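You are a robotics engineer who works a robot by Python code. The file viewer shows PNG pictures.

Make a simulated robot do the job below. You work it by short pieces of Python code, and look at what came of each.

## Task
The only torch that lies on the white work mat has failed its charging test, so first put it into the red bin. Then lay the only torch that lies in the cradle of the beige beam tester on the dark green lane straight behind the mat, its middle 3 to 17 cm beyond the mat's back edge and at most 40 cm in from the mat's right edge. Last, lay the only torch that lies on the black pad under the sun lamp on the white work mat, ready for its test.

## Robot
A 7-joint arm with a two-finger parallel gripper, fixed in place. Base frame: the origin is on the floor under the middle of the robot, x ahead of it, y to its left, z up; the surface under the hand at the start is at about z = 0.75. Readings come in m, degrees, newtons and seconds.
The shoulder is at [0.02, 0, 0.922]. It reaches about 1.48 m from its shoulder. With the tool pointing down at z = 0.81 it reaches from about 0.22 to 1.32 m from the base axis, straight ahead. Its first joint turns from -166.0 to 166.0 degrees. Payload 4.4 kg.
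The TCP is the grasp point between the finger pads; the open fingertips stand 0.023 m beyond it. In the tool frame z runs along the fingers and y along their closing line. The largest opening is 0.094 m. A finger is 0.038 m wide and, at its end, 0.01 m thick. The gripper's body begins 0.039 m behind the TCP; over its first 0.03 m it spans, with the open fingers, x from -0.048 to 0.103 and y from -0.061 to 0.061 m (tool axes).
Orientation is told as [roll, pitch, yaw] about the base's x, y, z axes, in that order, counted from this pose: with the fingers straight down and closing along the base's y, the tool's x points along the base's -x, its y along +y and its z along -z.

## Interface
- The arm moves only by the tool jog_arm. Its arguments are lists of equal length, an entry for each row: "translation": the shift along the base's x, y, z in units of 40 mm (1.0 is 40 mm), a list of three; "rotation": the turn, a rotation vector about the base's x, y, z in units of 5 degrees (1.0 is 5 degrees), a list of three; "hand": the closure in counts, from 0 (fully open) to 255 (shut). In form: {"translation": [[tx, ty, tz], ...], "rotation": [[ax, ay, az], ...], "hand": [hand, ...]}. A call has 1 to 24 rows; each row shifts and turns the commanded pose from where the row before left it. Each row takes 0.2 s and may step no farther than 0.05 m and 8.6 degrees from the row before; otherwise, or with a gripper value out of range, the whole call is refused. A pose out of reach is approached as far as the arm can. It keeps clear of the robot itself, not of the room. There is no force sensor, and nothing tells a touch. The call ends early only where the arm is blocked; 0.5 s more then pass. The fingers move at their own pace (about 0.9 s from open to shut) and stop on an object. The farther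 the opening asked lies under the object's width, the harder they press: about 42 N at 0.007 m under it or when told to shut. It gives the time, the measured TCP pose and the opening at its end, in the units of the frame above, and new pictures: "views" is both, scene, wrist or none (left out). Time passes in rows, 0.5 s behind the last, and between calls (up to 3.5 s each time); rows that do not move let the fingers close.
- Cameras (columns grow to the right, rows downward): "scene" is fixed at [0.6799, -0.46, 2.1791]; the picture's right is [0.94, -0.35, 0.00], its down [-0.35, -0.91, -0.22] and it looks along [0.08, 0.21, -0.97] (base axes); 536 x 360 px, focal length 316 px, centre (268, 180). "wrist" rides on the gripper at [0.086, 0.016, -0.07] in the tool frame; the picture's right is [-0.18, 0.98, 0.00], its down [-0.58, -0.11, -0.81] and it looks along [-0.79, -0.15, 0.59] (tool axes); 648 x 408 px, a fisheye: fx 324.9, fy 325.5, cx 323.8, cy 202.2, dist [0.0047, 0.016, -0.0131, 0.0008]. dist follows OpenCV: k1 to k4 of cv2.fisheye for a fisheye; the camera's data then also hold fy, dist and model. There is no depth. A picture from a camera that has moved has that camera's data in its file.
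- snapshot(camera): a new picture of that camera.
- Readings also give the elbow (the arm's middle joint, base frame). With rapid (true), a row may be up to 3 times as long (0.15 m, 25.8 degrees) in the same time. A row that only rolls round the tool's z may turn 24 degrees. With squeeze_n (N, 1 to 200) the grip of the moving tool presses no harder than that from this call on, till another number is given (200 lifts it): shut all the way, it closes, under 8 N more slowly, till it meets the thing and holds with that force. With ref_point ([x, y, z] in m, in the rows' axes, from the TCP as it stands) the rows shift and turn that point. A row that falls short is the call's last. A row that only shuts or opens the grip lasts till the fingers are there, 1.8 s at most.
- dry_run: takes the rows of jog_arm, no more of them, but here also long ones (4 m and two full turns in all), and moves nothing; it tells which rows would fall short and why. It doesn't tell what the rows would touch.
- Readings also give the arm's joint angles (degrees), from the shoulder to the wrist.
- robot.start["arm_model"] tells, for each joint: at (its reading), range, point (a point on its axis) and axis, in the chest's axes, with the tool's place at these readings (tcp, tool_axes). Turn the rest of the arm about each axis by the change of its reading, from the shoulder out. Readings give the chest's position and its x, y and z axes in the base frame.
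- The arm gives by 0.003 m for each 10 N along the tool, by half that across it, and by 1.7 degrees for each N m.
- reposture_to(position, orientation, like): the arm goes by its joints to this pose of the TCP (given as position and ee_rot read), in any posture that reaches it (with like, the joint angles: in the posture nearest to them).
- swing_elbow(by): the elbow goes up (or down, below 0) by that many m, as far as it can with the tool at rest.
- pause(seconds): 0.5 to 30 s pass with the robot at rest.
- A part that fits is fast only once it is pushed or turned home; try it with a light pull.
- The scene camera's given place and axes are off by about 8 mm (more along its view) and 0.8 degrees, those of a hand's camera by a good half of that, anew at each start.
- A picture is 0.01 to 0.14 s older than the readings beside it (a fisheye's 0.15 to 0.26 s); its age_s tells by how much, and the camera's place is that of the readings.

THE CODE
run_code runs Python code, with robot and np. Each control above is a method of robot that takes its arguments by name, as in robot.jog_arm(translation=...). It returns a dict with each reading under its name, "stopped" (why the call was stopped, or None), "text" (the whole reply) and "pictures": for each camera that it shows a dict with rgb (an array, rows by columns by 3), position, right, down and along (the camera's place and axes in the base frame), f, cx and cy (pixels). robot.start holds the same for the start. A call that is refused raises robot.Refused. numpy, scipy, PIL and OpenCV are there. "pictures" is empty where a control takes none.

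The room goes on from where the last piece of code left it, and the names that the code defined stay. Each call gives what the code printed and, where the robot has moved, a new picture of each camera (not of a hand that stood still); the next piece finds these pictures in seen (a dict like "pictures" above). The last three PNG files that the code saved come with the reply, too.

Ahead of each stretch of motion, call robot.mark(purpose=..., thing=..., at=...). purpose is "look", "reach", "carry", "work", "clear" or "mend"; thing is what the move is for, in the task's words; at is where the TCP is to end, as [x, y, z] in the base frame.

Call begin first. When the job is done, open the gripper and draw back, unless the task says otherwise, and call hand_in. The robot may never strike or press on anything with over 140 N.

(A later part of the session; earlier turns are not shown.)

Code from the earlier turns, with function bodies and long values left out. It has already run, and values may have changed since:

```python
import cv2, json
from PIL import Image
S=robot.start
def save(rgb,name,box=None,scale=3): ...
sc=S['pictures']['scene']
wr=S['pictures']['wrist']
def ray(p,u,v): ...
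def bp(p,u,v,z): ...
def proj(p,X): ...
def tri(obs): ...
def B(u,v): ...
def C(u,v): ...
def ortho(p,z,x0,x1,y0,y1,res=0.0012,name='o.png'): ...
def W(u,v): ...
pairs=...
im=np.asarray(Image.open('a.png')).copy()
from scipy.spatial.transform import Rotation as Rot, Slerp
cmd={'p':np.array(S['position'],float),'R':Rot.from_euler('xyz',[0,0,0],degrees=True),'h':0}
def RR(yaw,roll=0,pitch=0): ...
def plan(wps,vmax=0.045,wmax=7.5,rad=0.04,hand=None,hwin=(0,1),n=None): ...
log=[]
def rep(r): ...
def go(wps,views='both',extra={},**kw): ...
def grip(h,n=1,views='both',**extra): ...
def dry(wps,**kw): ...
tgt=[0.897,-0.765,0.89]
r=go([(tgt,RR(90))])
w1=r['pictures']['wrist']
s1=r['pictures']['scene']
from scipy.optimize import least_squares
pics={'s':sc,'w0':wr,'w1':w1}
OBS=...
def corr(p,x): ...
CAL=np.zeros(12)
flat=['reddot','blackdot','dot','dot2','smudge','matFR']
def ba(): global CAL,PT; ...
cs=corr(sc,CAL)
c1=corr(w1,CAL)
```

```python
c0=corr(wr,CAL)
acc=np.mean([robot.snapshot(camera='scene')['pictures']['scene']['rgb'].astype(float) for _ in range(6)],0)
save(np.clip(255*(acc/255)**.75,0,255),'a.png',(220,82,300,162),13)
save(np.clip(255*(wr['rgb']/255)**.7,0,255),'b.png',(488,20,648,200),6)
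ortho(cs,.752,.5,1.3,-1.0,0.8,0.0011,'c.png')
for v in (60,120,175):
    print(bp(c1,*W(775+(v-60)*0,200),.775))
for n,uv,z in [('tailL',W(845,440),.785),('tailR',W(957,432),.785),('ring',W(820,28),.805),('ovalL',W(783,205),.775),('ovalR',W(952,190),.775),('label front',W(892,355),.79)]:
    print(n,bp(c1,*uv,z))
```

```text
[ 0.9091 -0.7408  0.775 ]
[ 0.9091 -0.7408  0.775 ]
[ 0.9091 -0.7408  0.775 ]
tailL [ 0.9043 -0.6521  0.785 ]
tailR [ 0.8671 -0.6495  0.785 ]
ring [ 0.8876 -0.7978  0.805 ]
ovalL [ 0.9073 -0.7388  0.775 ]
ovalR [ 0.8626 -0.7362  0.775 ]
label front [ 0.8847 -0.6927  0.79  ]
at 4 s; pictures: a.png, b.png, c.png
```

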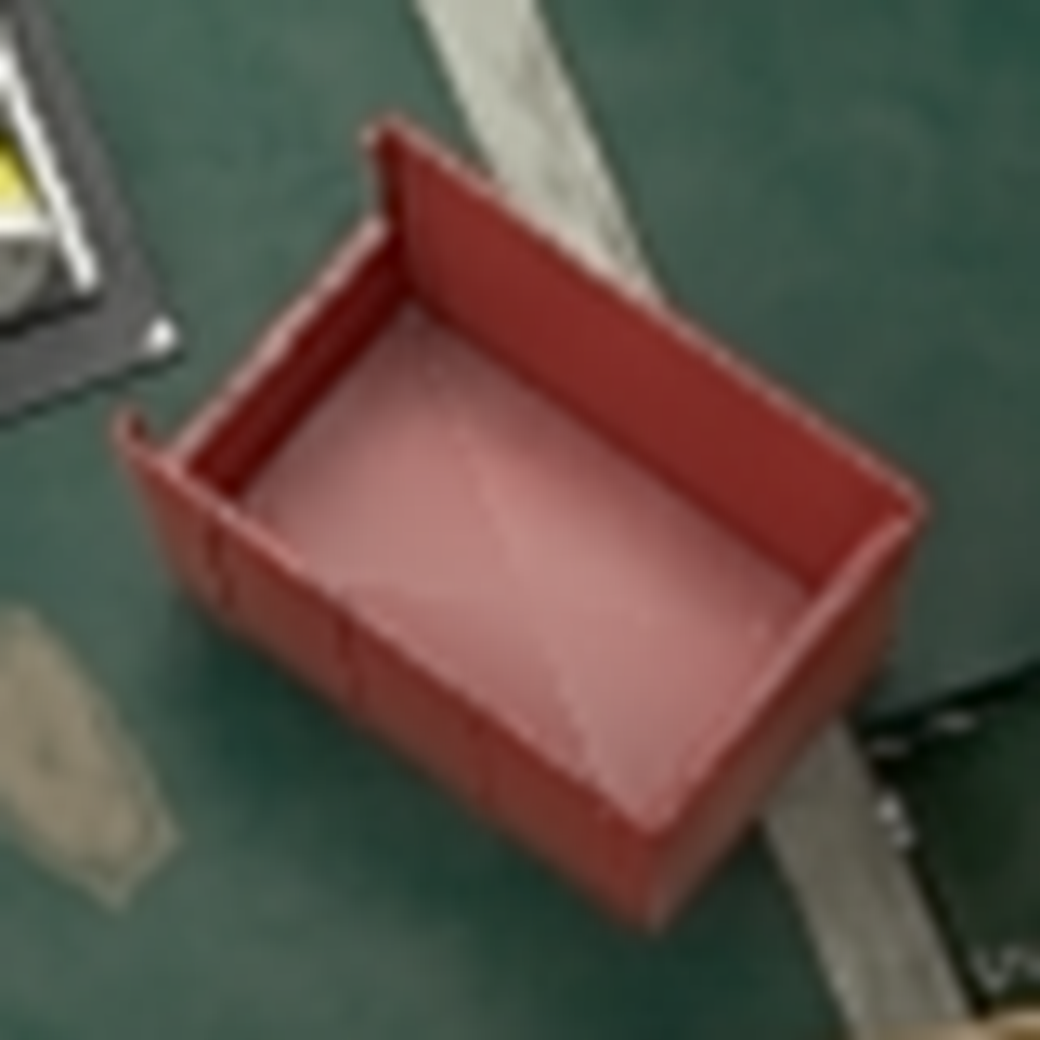

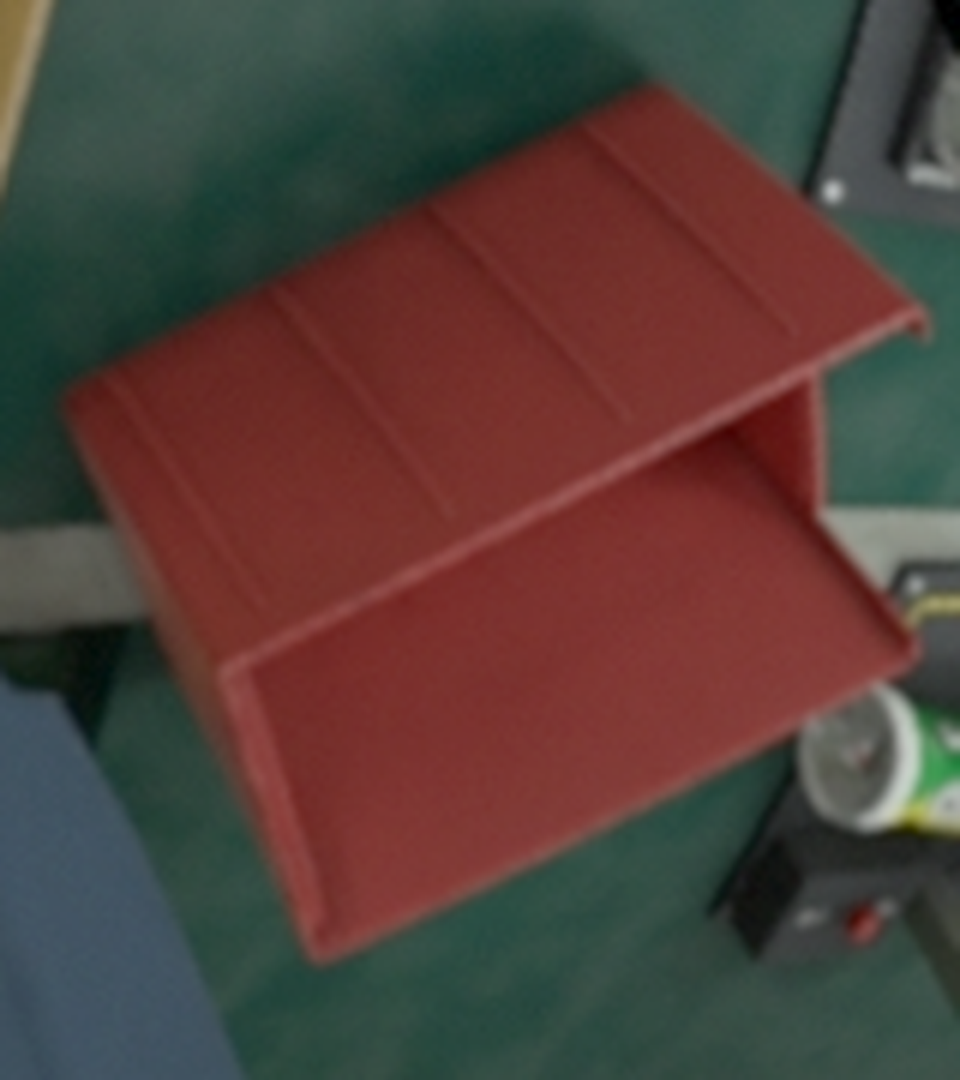

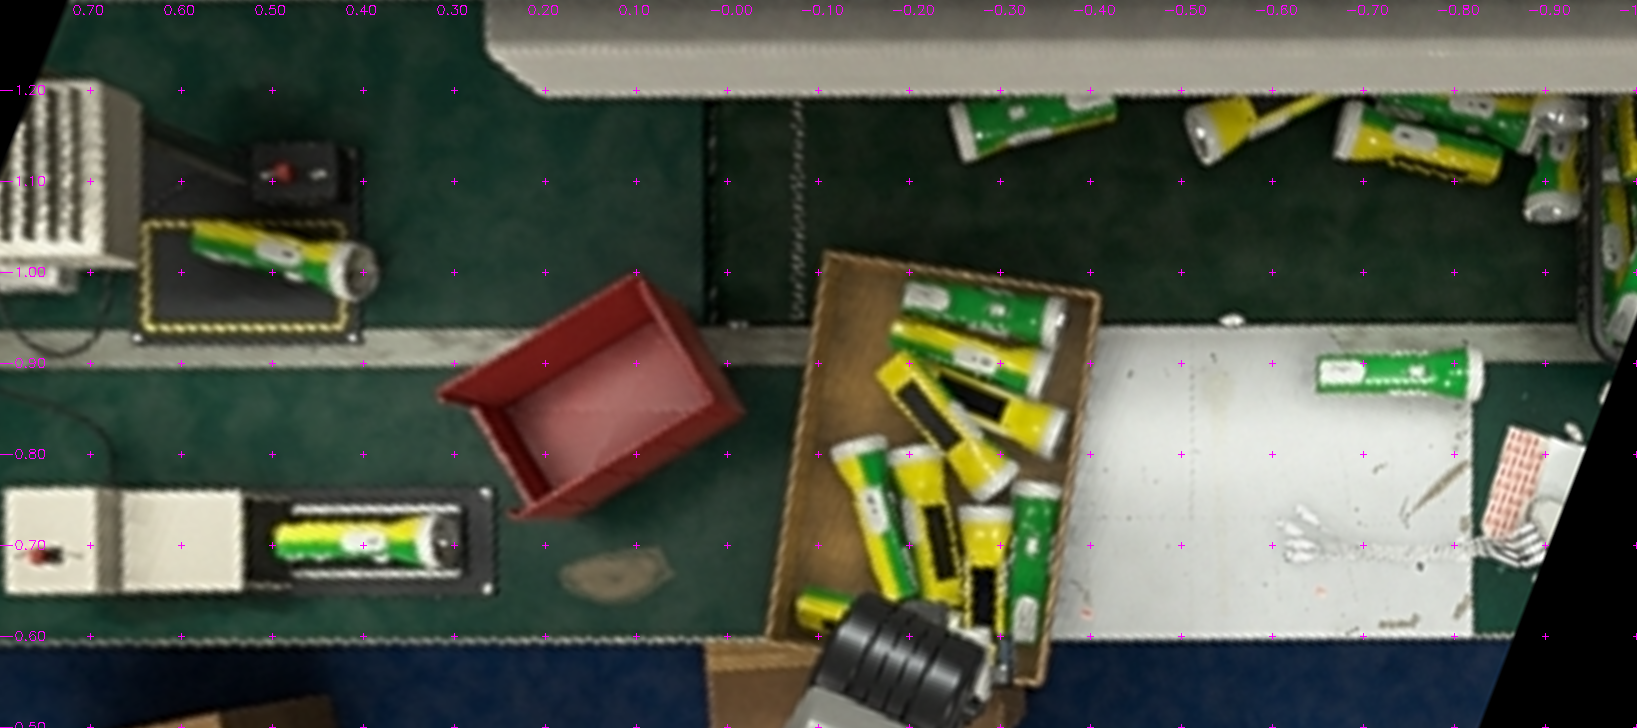

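```python
def D(u,v): return (220+u/13-.5,82+v/13-.5)
def E(u,v): return (488+u/6-.5,20+v/6-.5)
bn={}
for n,a,b in [('A top',D(652,835),E(222,668)),('B top',D(928,503),E(316,963)),('C top',D(388,115),E(920,655)),('D top',D(115,435),E(922,310)),('A bot',D(652,932),E(60,405)),('lipC',D(380,222),E(820,515)),('floorC',D(415,300),E(730,430))]:
    X,e=tri([(cs,*a),(c0,*b)]);bn[n]=X;print(n,X,e)
print('D bot',bp(c0,*E(655,80),.75),'A bot',bp(c0,*E(60,405),.75),bp(cs,*D(652,932),.75),'B bot',bp(cs,*D(900,640),.75))
for a,b in [('A top','B top'),('B top','C top'),('C top','D top'),('D top','A top')]:
    d=bn[b]-bn[a];print(a,b,np.linalg.norm(d),np.degrees(np.arctan2(d[1],d[0])))
print('floorC',bp(cs,*D(415,300),.754))
print('t1',bp(cs,*C(516,653),.785),bp(cs,*C(598,872),.785))
```

```text
A top [ 0.8435 -0.0249  0.8737] [array([-0., -0.]), array([-0.1,  0. ])]
B top [0.9738 0.0519 0.8728] [array([0., 0.]), array([ 0., -0.])]
C top [0.8534 0.2561 0.871 ] [array([-0.1, -0.1]), array([-0.3,  0.1])]
D top [0.7254 0.1747 0.8742] [array([0.1, 0. ]), array([ 0.2, -0.1])]
A bot [ 0.8458 -0.0217  0.7555] [array([0.2, 0.3]), array([ 0.9, -0.2])]
lipC [0.8441 0.247  0.8154] [array([0.1, 0. ]), array([ 0.1, -0.1])]
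floorC [0.8492 0.2396 0.7672] [array([-0.4, -0.2]), array([-0.9,  0.4])]
D bot [0.73   0.1711 0.75  ] A bot [ 0.8501 -0.0204  0.75  ] [ 0.8459 -0.0185  0.75  ] B bot [0.9717 0.0535 0.75  ]
A top B top 0.15124541422561513 30.545666162427178
B top C top 0.23705888418986226 120.53080370091713
C top D top 0.15169874077225165 -147.55110487285032
D top A top 0.23201544805397606 -59.386270943818374
floorC [0.8525 0.2443 0.754 ]
t1 [ 0.8862 -0.6428  0.785 ] [ 0.8795 -0.8218  0.785 ]
at 4 s; pictures: none, as the robot has not moved
```

```python
g1=[0.885,-0.721,0.7815]
robot.mark(purpose='reach',thing='torch on the white work mat',at=g1)
r=go([([0.885,-0.727,0.83],RR(89.7)),(g1,None)],vmax=0.035,rad=0.02,views='wrist')
w2=r['pictures']['wrist']
r=grip(255,squeeze_n=30)
w3=r['pictures']['wrist']
save(w2['rgb'],'a.png',scale=2);save(w3['rgb'],'b.png',scale=2)
```

```text
{'stopped': None, 'clock': 5.2, 'position': [0.8869, -0.7212, 0.783], 'ee_rot': [0.0, -0.1, 89.5], 'gripper_width': 0.0938, 'joint angles': [39.8, 48.8, 14.0, 60.1, 0.2, 57.3, -129.4], 'elbow': [0.4586, -0.3702, 1.2605]}
rows 5 err [ 0.0019 -0.0002  0.0015]
{'stopped': None, 'clock': 8.1, 'position': [0.8866, -0.7211, 0.7825], 'ee_rot': [0.0, -0.1, 89.5], 'gripper_width': 0.0424, 'joint angles': [39.8, 48.8, 14.0, 60.1, 0.2, 57.2, -129.4], 'elbow': [0.4586, -0.3702, 1.2605]}
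at 8 s; pictures: scene, wrist, a.png, b.png
```

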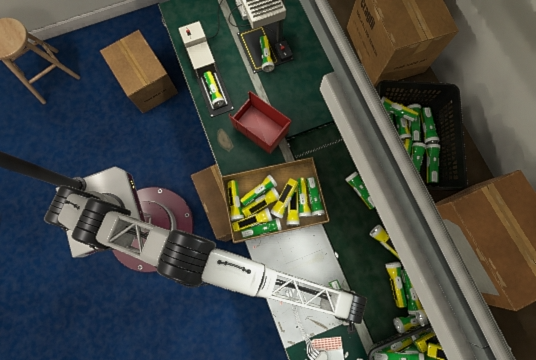

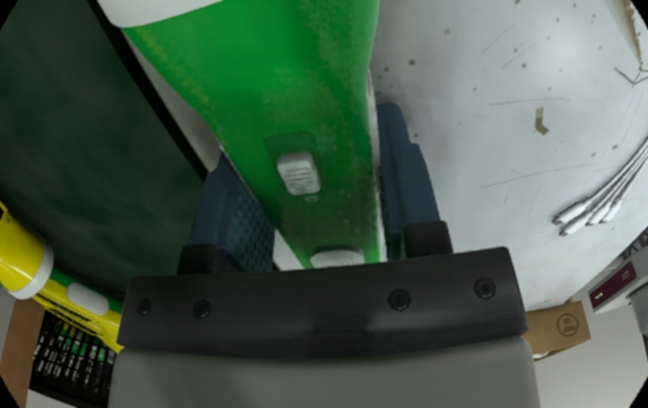

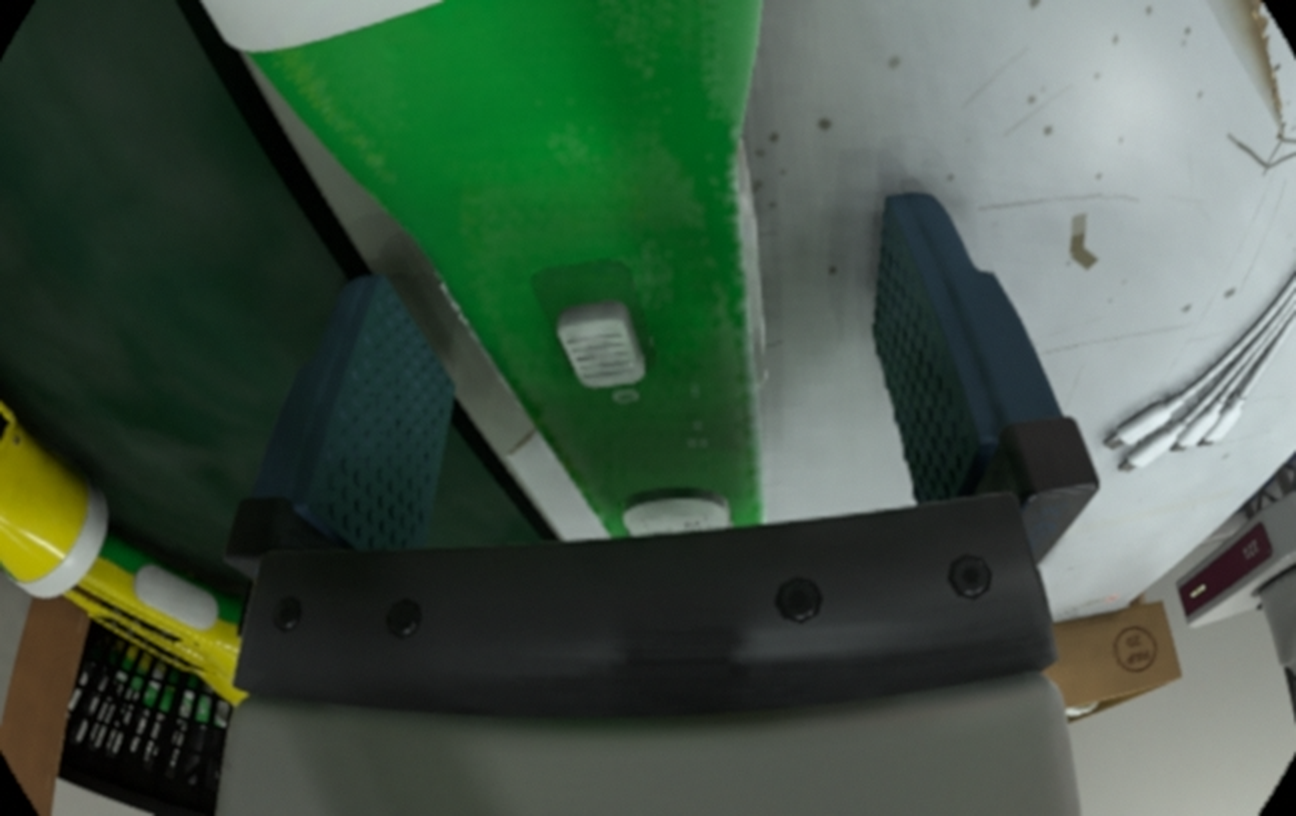

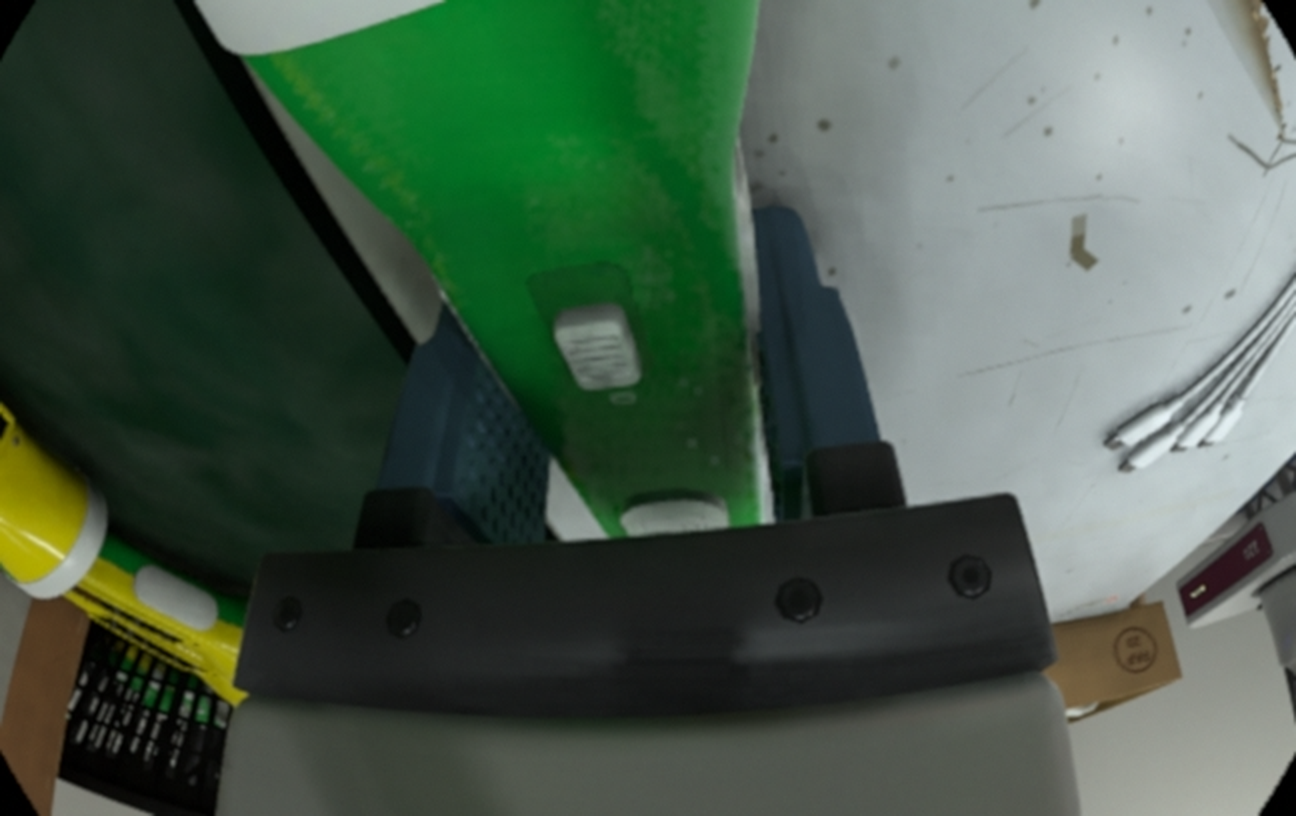

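```python
robot.mark(purpose='carry',thing='failed torch to the red bin',at=[0.839,0.132,0.786])
wp=[([0.885,-0.712,0.85],RR(89.7)),([0.875,-0.54,0.94],RR(96)),([0.845,0.02,0.945],RR(117)),([0.839,0.132,0.925],RR(120.3))]
dry(wp,vmax=0.047)
r=go(wp,vmax=0.047)
w4=r['pictures']['wrist'];s4=r['pictures']['scene']
save(w4['rgb'],'a.png',scale=2.5);save(s4['rgb'],'b.png',(160,0,340,180),6)
```

```text
22 every row is in reach
{'stopped': None, 'clock': 13.2, 'position': [0.8377, 0.1285, 0.9231], 'ee_rot': [-0.3, -0.1, 120.3], 'gripper_width': 0.0001, 'joint angles': [-8.9, 15.6, 21.7, 95.3, 0.3, 47.1, -111.6], 'elbow': [0.3516, 0.0521, 1.4861]}
rows 22 err [-0.0013 -0.0035 -0.0019]
at 13 s; pictures: scene, wrist, a.png, b.png
```

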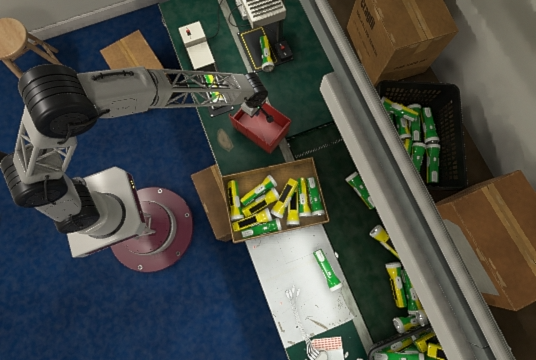

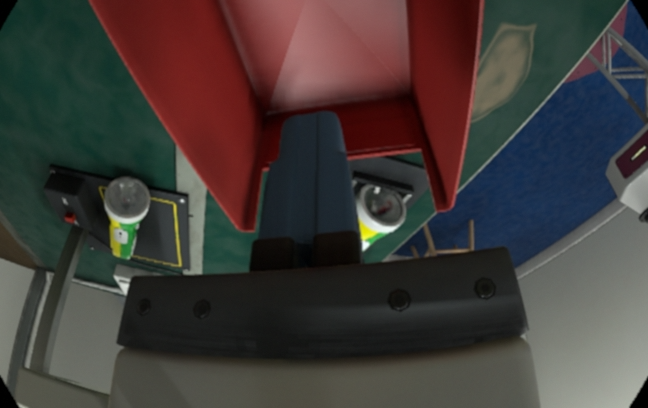

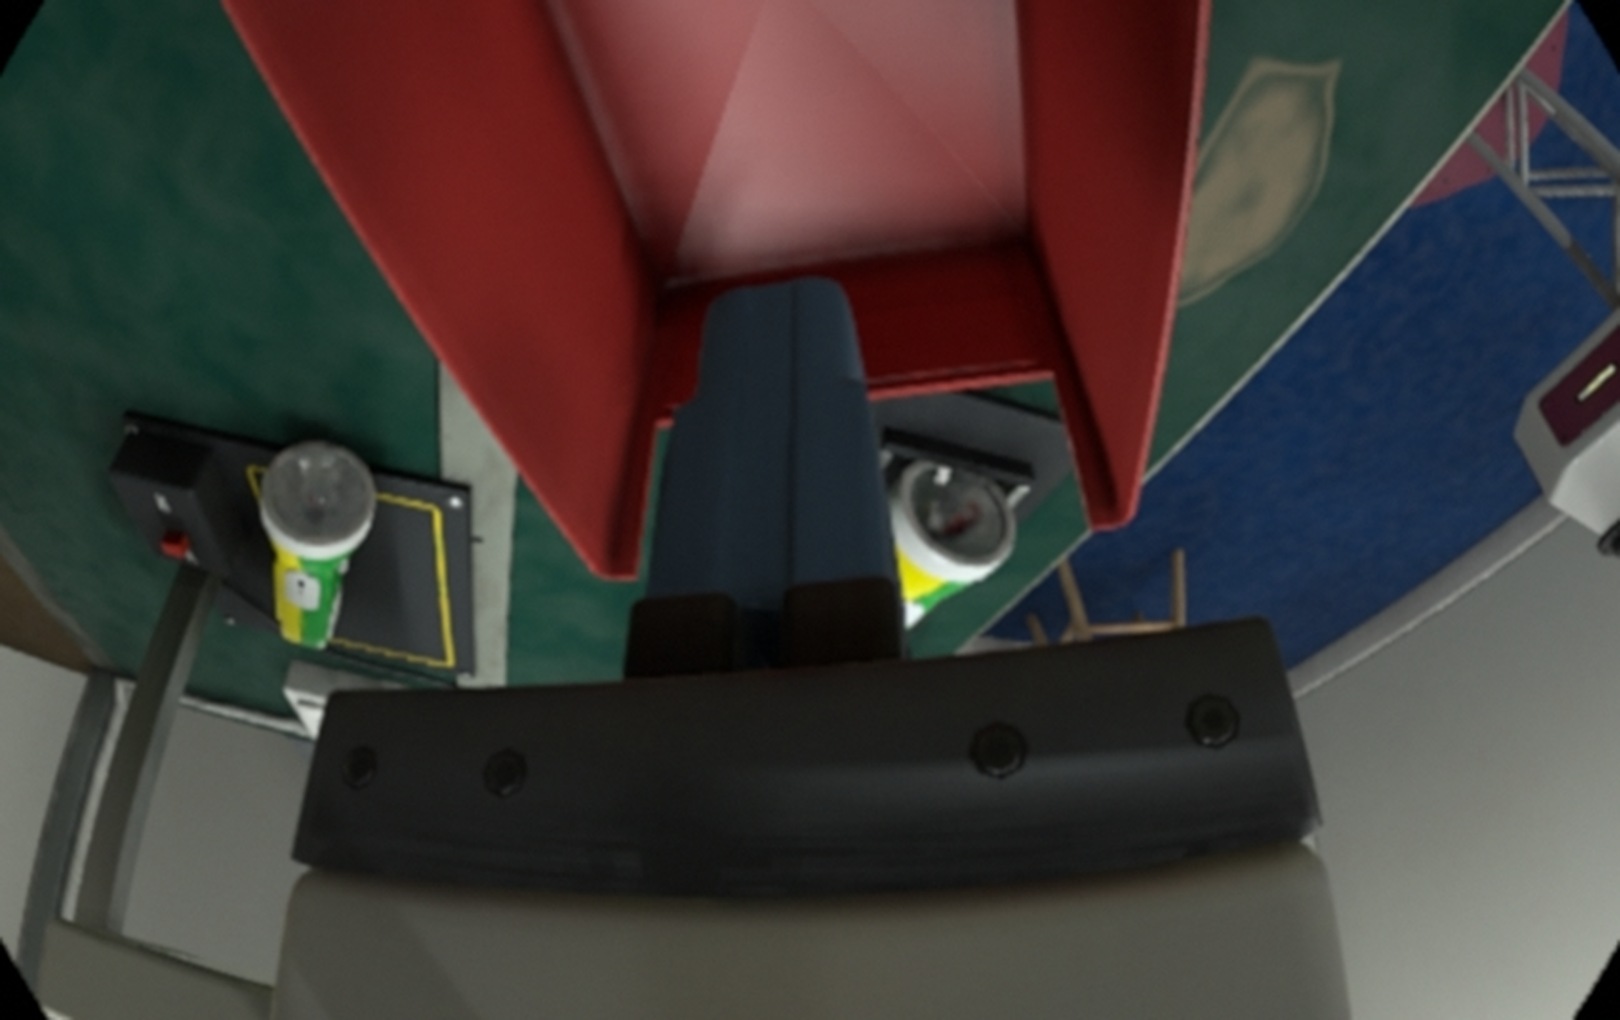

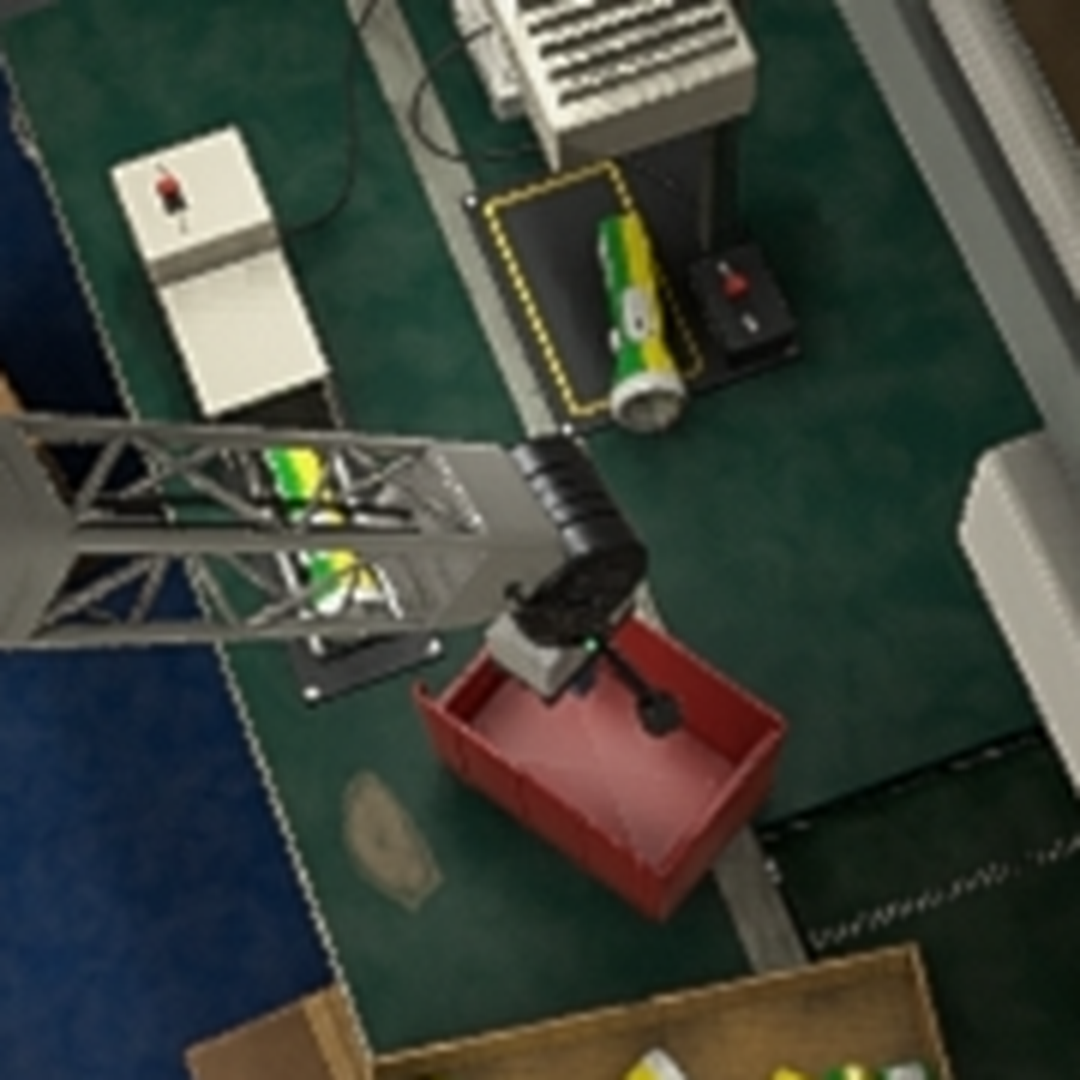

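```python
acc=np.mean([robot.snapshot(camera='scene')['pictures']['scene']['rgb'].astype(float) for _ in range(6)],0)
s5=dict(cs);s5['rgb']=acc
ortho(s5,.78,.70,1.05,-.85,-.40,0.0004,'a.png')
save(acc,'b.png',(295,235,365,305),14)
d=np.abs(acc-sc['rgb']).max(2)
save(np.clip(np.stack([d]*3,2)*3,0,255),'c.png',None,2)
print(r['text'])
```

```text
clock: 13.2
position: [0.8377, 0.1285, 0.9231]
ee_rot: [-0.3, -0.1, 120.3]
gripper_width: 0.0001
joint angles: [-8.9, 15.6, 21.7, 95.3, 0.3, 47.1, -111.6]
elbow: [0.3516, 0.0521, 1.4861]
joints allow a turn about the tool's z of: [280.0, -60.0]
chest position: [0.0, 0.0, 0.9228]
chest axes: [[1.0, 0.0001, 0.0], [-0.0001, 1.0, 0.0], [0.0, 0.0, 1.0]]
at 13 s; pictures: a.png, b.png, c.png
```

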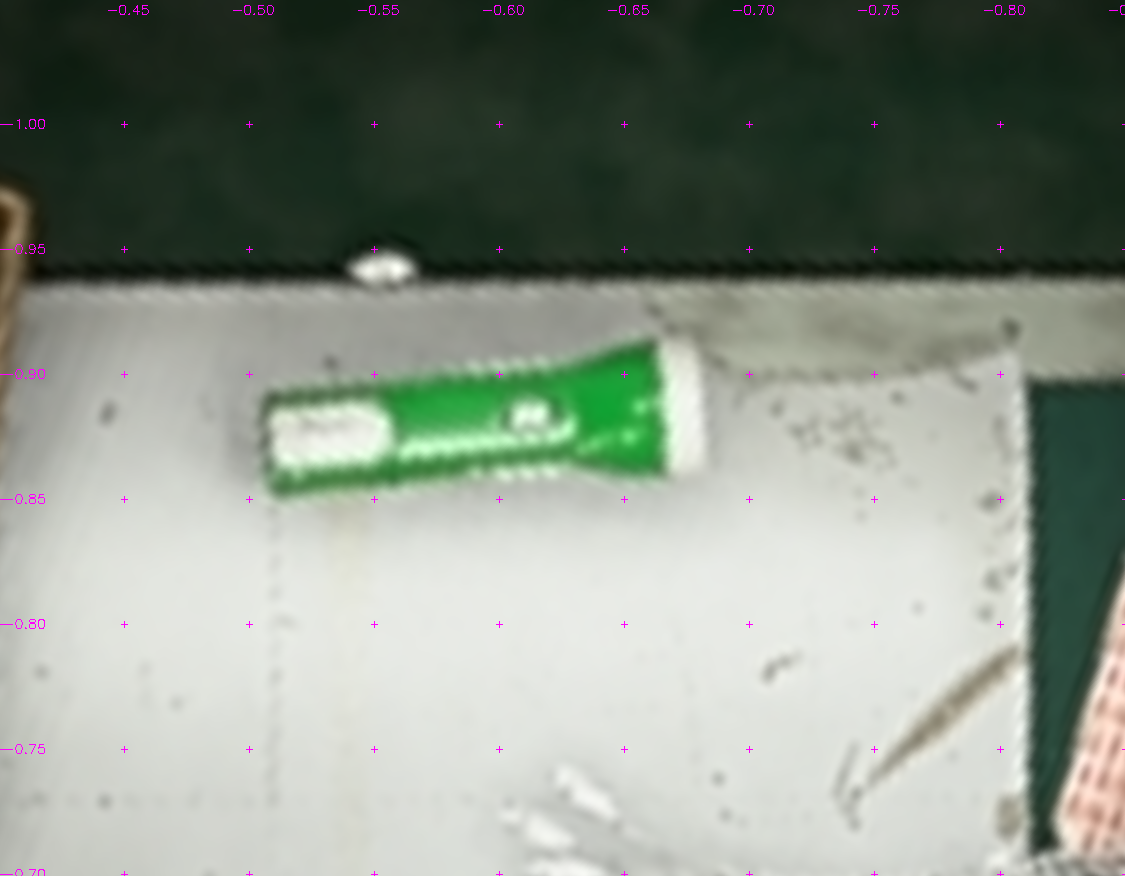

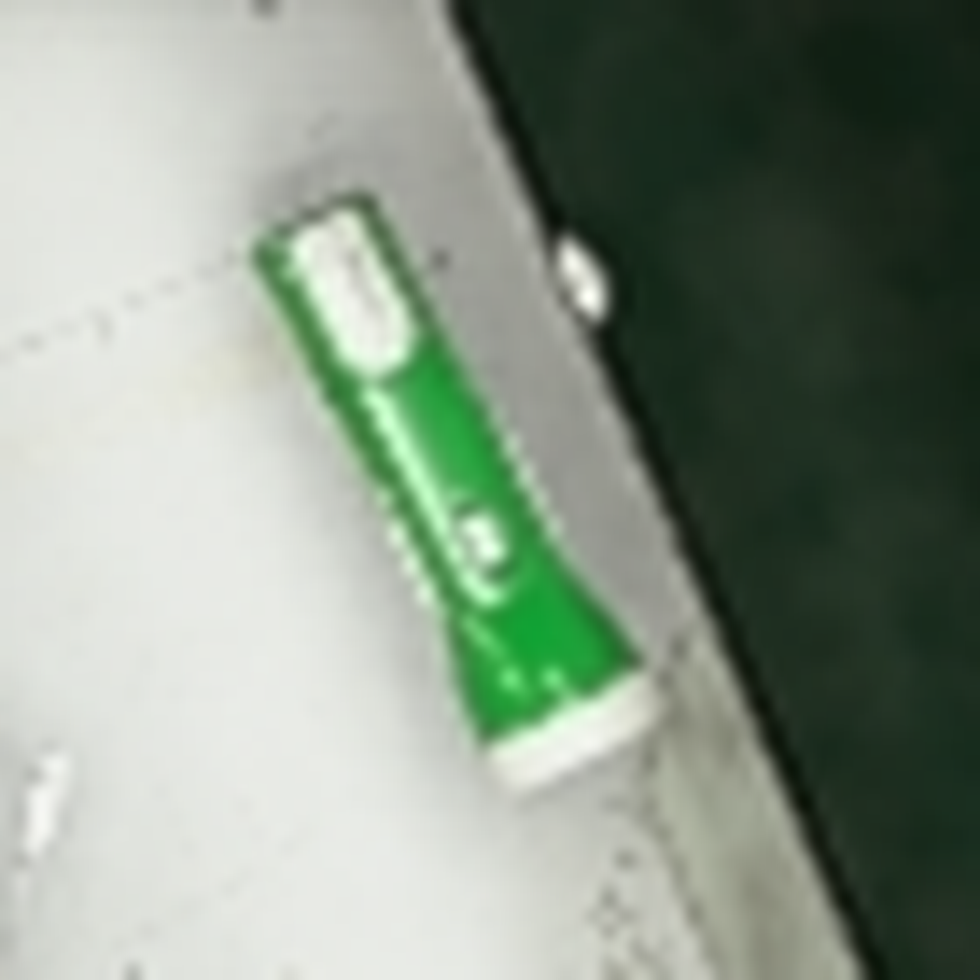

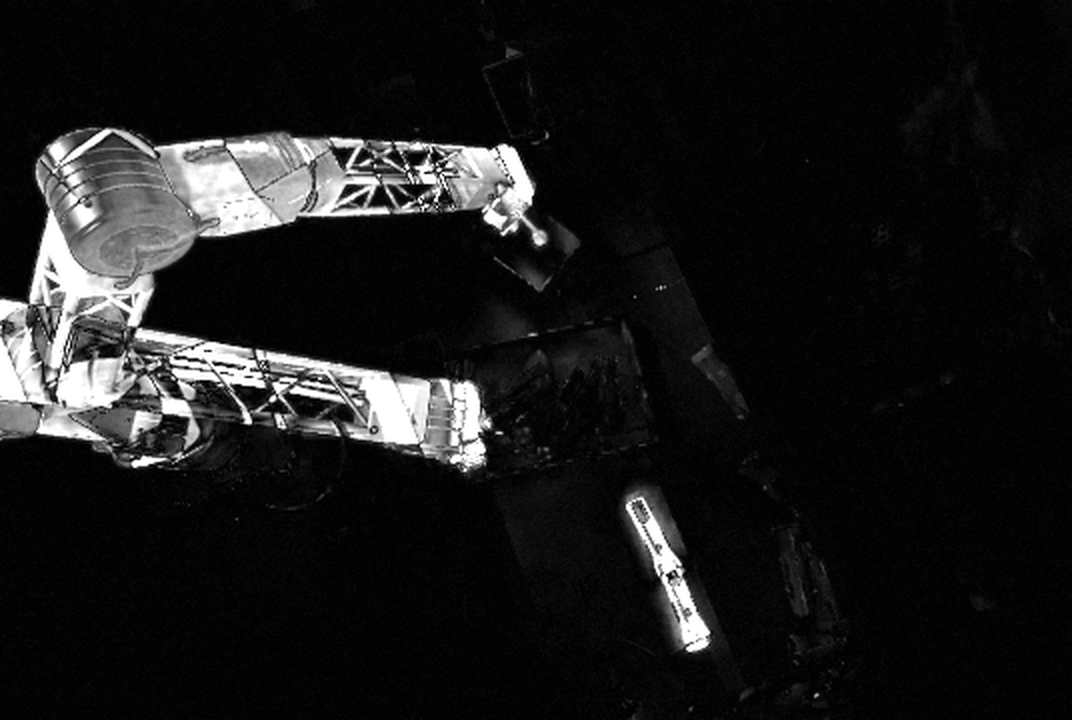

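```python
robot.mark(purpose='mend',thing='failed torch that slipped back onto the mat',at=[0.8795,-0.599,0.778])
wp=[([0.845,0.04,0.935],RR(117)),([0.872,-0.46,0.915],RR(98)),([0.880,-0.605,0.86],RR(95.2))]
r=go(wp,vmax=0.047,hand=0,extra=dict(squeeze_n=200))
w5=r['pictures']['wrist']
c5=corr(w5,CAL)
save(w5['rgb'],'a.png',scale=2)
ortho(c5,.778,.78,1.0,-.72,-.46,.0003,'b.png')
```

```text
{'stopped': None, 'clock': 17.2, 'position': [0.8786, -0.6068, 0.8622], 'ee_rot': [0.0, 0.1, 95.2], 'gripper_width': 0.0939, 'joint angles': [35.2, 38.7, 14.1, 71.7, -0.1, 55.4, -130.3], 'elbow': [0.4361, -0.2936, 1.3525]}
rows 18 err [-0.0014 -0.0018  0.0022]
at 17 s; pictures: scene, wrist, a.png, b.png
```

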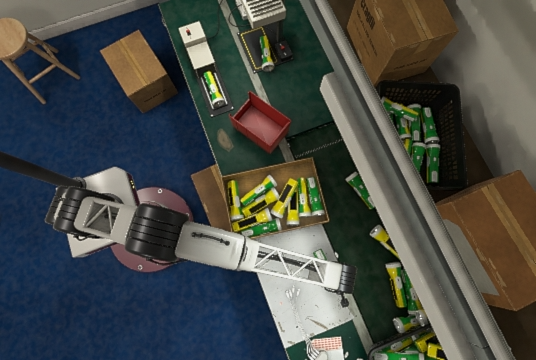

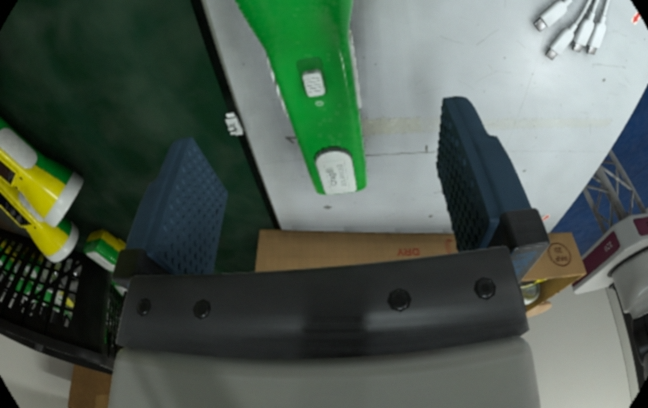

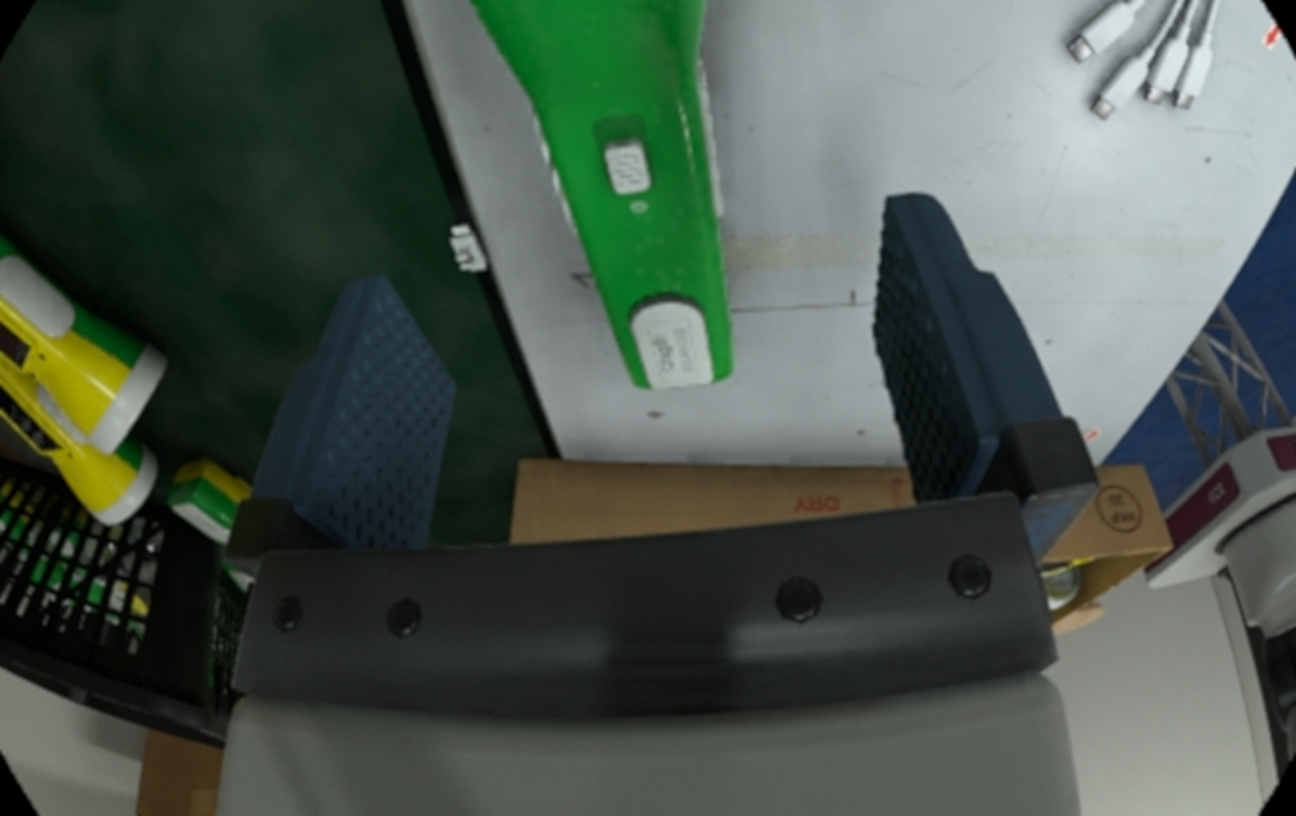

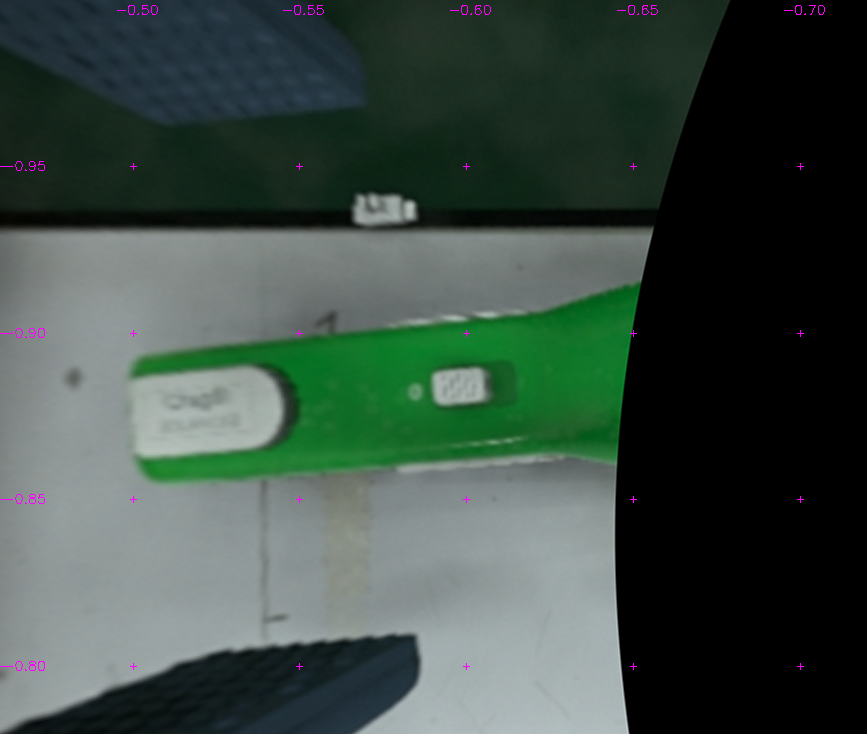

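```python
def H(u,v): return (u/2-.5,v/2-.5)
pics.update(w2=w2,w4=w4,w5=w5)
OBS['smudge']['w2']=H(1081,245)
OBS['dot']['w5']=H(655,414); OBS['dot2']['w5']=H(584,279); OBS['reddot']['w5']=H(1273,36); OBS['whitebit']['w5']=H(467,250)
OBS['sp1']={'w1':W(992,100),'w2':H(824,124)}
OBS['sp2']={'w1':W(1001,203),'w2':H(833,270)}
OBS['sp3']={'w1':W(1336,232),'w2':H(1229,293)}
flat+=['sp1','sp2','sp3']
OBS['binC']={'s':D(388,115),'w0':E(920,655),'w4':W(606,577)}
OBS['binD']={'s':D(115,435),'w0':E(922,310),'w4':W(1131,523)}
OBS['binA']={'s':D(652,835),'w0':E(222,668)}
OBS['binB']={'s':D(928,503),'w0':E(316,963)}
OBS['lampsw']['w4']=W(174,546)
OBS['padFL']={'s':B(568,430),'w0':E(915,582),'w4':W(456,502)}
OBS['padBR']={'s':B(797,350),'w4':W(133,430)}
OBS['yelFR']={'s':B(580,413),'w4':W(437,507)}
OBS['yelFL']={'s':B(487,207),'w4':W(452,665)}
ba()
cs=corr(sc,CAL);c4=corr(w4,CAL);c5=corr(w5,CAL);c0=corr(wr,CAL)
print('floor corners',bp(c4,*W(662,290),.754),bp(c4,*W(1030,240),.754))
print('rim L',bp(c4,*W(228,0),.873),bp(c4,*W(604,572),.873),'rim R',bp(c4,*W(1205,0),.873),bp(c4,*W(1134,510),.873))
print('oval',bp(c5,*H(553,170),.774),bp(c5,*H(718,160),.774),'tail',bp(c5,*H(638,385),.783),bp(c5,*H(733,372),.783))
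# lamp
print('post top', tri([(cs,*B(735,110)),(c4,*W(95,925))]))
print('post foot', tri([(cs,*B(718,250)),(c4,*W(200,575))]))
for z in (1.0,1.03,1.06,1.09,1.12,1.15):
    a=bp(cs,*B(557,168),z);b=bp(cs,*B(750,108),z);print(z,a,b,proj(c4,b)*2.5,proj(c4,a)*2.5)
```

```text
cost 7.72402955617736 cal [-0.0014 -0.0002  0.0157] [ 0.5817 -0.3301  0.489 ] [ 0.0006 -0.0001 -0.0021] [0.015  0.2916 0.0889] zmat 0.7516780490365664
reddot [ 0.6501 -0.6492  0.7518] {'s': [0.0, -0.5], 'w0': [0.3, -0.6], 'w1': [-0.8, -0.0], 'w5': [1.7, -0.1]}
blackdot [ 0.6772 -0.7594  0.7518] {'s': [-0.1, -0.2], 'w0': [-0.3, -0.5], 'w1': [-0.7, -0.1]}
whitebit [ 0.9471 -0.5539  0.7536] {'s': [0.1, 0.4], 'w0': [-0.0, -0.4], 'w1': [-0.3, -0.6], 'w5': [0.8, 1.0]}
dot [ 0.888  -0.4433  0.7515] {'s': [0.1, 0.3], 'w0': [0.1, 0.1], 'w1': [-0.6, -0.3], 'w5': [1.2, 0.9]}
dot2 [ 0.9073 -0.5332  0.7517] {'s': [-0.1, 0.0], 'w0': [0.2, -0.2], 'w1': [-0.4, 0.3], 'w5': [1.0, 0.3]}
smudge [ 0.7855 -0.7145  0.7515] {'s': [0.2, -0.1], 'w0': [0.1, 0.0], 'w1': [-0.4, 0.1], 'w2': [-0.3, -0.8]}
switch1 [ 0.8851 -0.746   0.7944] {'s': [-0.1, -0.1], 'w0': [-0.4, -0.3], 'w1': [-0.6, -0.0]}
matFR [ 0.6047 -0.818   0.7518] {'s': [-0.0, 0.2], 'w0': [0.5, -0.5]}
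boxBR [ 0.9631 -0.4096  0.8142] {'s': [-0.0, 0.0], 'w0': [-0.0, -0.1]}
binB [0.9739 0.0514 0.874 ] {'s': [0.0, 0.0], 'w0': [-0.1, 0.1]}
binC [0.8533 0.2543 0.8725] {'s': [-0.2, 0.1], 'w0': [-0.5, -0.0], 'w4': [-0.1, 0.3]}
binD [0.7265 0.174  0.8758] {'s': [0.2, 0.0], 'w0': [0.1, 0.1], 'w4': [0.1, 0.2]}
lampsw [1.1005 0.4582 0.796 ] {'s': [0.4, 0.1], 'w0': [-0.1, 0.2], 'w4': [0.4, 0.2]}
tbase2 [0.7602 0.2632 0.7561] {'s': [-0.1, -0.0], 'w0': [-0.0, 0.3]}
sp1 [ 0.8469 -0.7491  0.7517] {'w1': [-0.7, -0.1], 'w2': [-0.3, -0.7]}
sp2 [ 0.8454 -0.7135  0.7517] {'w1': [-0.2, 0.1], 'w2': [-0.5, -0.8]}
sp3 [ 0.7253 -0.6939  0.7517] {'w1': [-0.5, 0.0], 'w2': [-0.3, -0.7]}
binA [ 0.8438 -0.0252  0.8749] {'s': [-0.1, -0.1], 'w0': [-0.1, 0.1]}
padFL [0.9306 0.4095 0.7562] {'s': [0.2, -0.2], 'w0': [0.0, 0.5], 'w4': [0.4, -0.0]}
padBR [1.1341 0.41   0.7565] {'s': [-0.3, -0.1], 'w4': [-0.1, -0.0]}
yelFR [0.9428 0.4217 0.7543] {'s': [-0.4, 0.1], 'w4': [-0.1, 0.1]}
yelFL [0.9408 0.6363 0.7553] {'s': [0.1, -0.0], 'w4': [0.2, 0.1]}
floor corners [0.8528 0.2421 0.754 ] [0.7341 0.173  0.754 ]
rim L [0.9457 0.0998 0.873 ] [0.8543 0.2503 0.873 ] rim R [0.7963 0.055  0.873 ] [0.7266 0.1715 0.873 ]
oval [ 0.9051 -0.5966  0.774 ] [ 0.8586 -0.5952  0.774 ] tail [ 0.8903 -0.5076  0.783 ] [ 0.8553 -0.5118  0.783 ]
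post top (array([1.0814, 0.4524, 1.0089]), [array([-1.2, -0.1]), array([-3.7, -1.6])])
post foot (array([1.0985, 0.4993, 0.7909]), [array([-0.,  0.]), array([-0.1, -0. ])])
1.0 [0.9527 0.4584 1.    ] [1.0997 0.4544 1.    ] [[ 60.8849 891.7851]] [[325.5245 976.6688]]
1.03 [0.9457 0.4348 1.03  ] [1.0888 0.431  1.03  ] [[ 45.6069 950.5337]] [[ 322.2068 1042.4799]]
1.06 [0.9387 0.4112 1.06  ] [1.078  0.4075 1.06  ] [[  31.6634 1016.2403]] [[ 320.9221 1116.0634]]
1.09 [0.9316 0.3877 1.09  ] [1.0672 0.384  1.09  ] [[  20.4455 1088.9364]] [[ 322.7714 1197.3189]]
1.12 [0.9246 0.3641 1.12  ] [1.0564 0.3606 1.12  ] [[  13.9198 1167.9224]] [[ 329.2004 1285.2137]]
1.15 [0.9176 0.3405 1.15  ] [1.0456 0.3371 1.15  ] [[  14.6628 1251.3462]] [[ 341.9477 1377.2844]]
at 17 s; pictures: none, as the robot has not moved
```

```python
g1=[0.882,-0.599,0.777]
robot.mark(purpose='mend',thing='failed torch on the white work mat',at=g1)
r=go([(g1,RR(95.3))],vmax=0.03,views='none')
r=grip(255,views='wrist')
w6=r['pictures']['wrist']
robot.mark(purpose='carry',thing='failed torch to the red bin',at=[0.845,0.121,0.783])
r=go([([0.881,-0.595,0.83],None)],vmax=0.025)
w7=r['pictures']['wrist']
save(w6['rgb'],'a.png',scale=2);save(w7['rgb'],'b.png',scale=2)
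```

```text
{'stopped': None, 'clock': 18.7, 'position': [0.883, -0.6008, 0.7754], 'ee_rot': [0.0, 0.1, 95.2], 'gripper_width': 0.0939, 'joint angles': [34.9, 41.7, 16.4, 71.5, -0.1, 50.4, -129.9], 'elbow': [0.4612, -0.3051, 1.3158]}
rows 5 err [ 0.001  -0.0018 -0.0016]
{'stopped': None, 'clock': 20.7, 'position': [0.8829, -0.6007, 0.7753], 'ee_rot': [0.0, 0.1, 95.2], 'gripper_width': 0.0425, 'joint angles': [34.8, 41.7, 16.4, 71.5, -0.1, 50.4, -130.0], 'elbow': [0.4612, -0.3051, 1.3158]}
{'stopped': None, 'clock': 22.0, 'position': [0.881, -0.5963, 0.8313], 'ee_rot': [0.0, 0.1, 95.2], 'gripper_width': 0.0425, 'joint angles': [34.7, 39.2, 15.4, 72.0, -0.1, 53.4, -129.8], 'elbow': [0.4427, -0.2949, 1.34]}
rows 4 err [ 0.     -0.0013  0.0013]
at 22 s; pictures: scene, wrist, a.png, b.png
```

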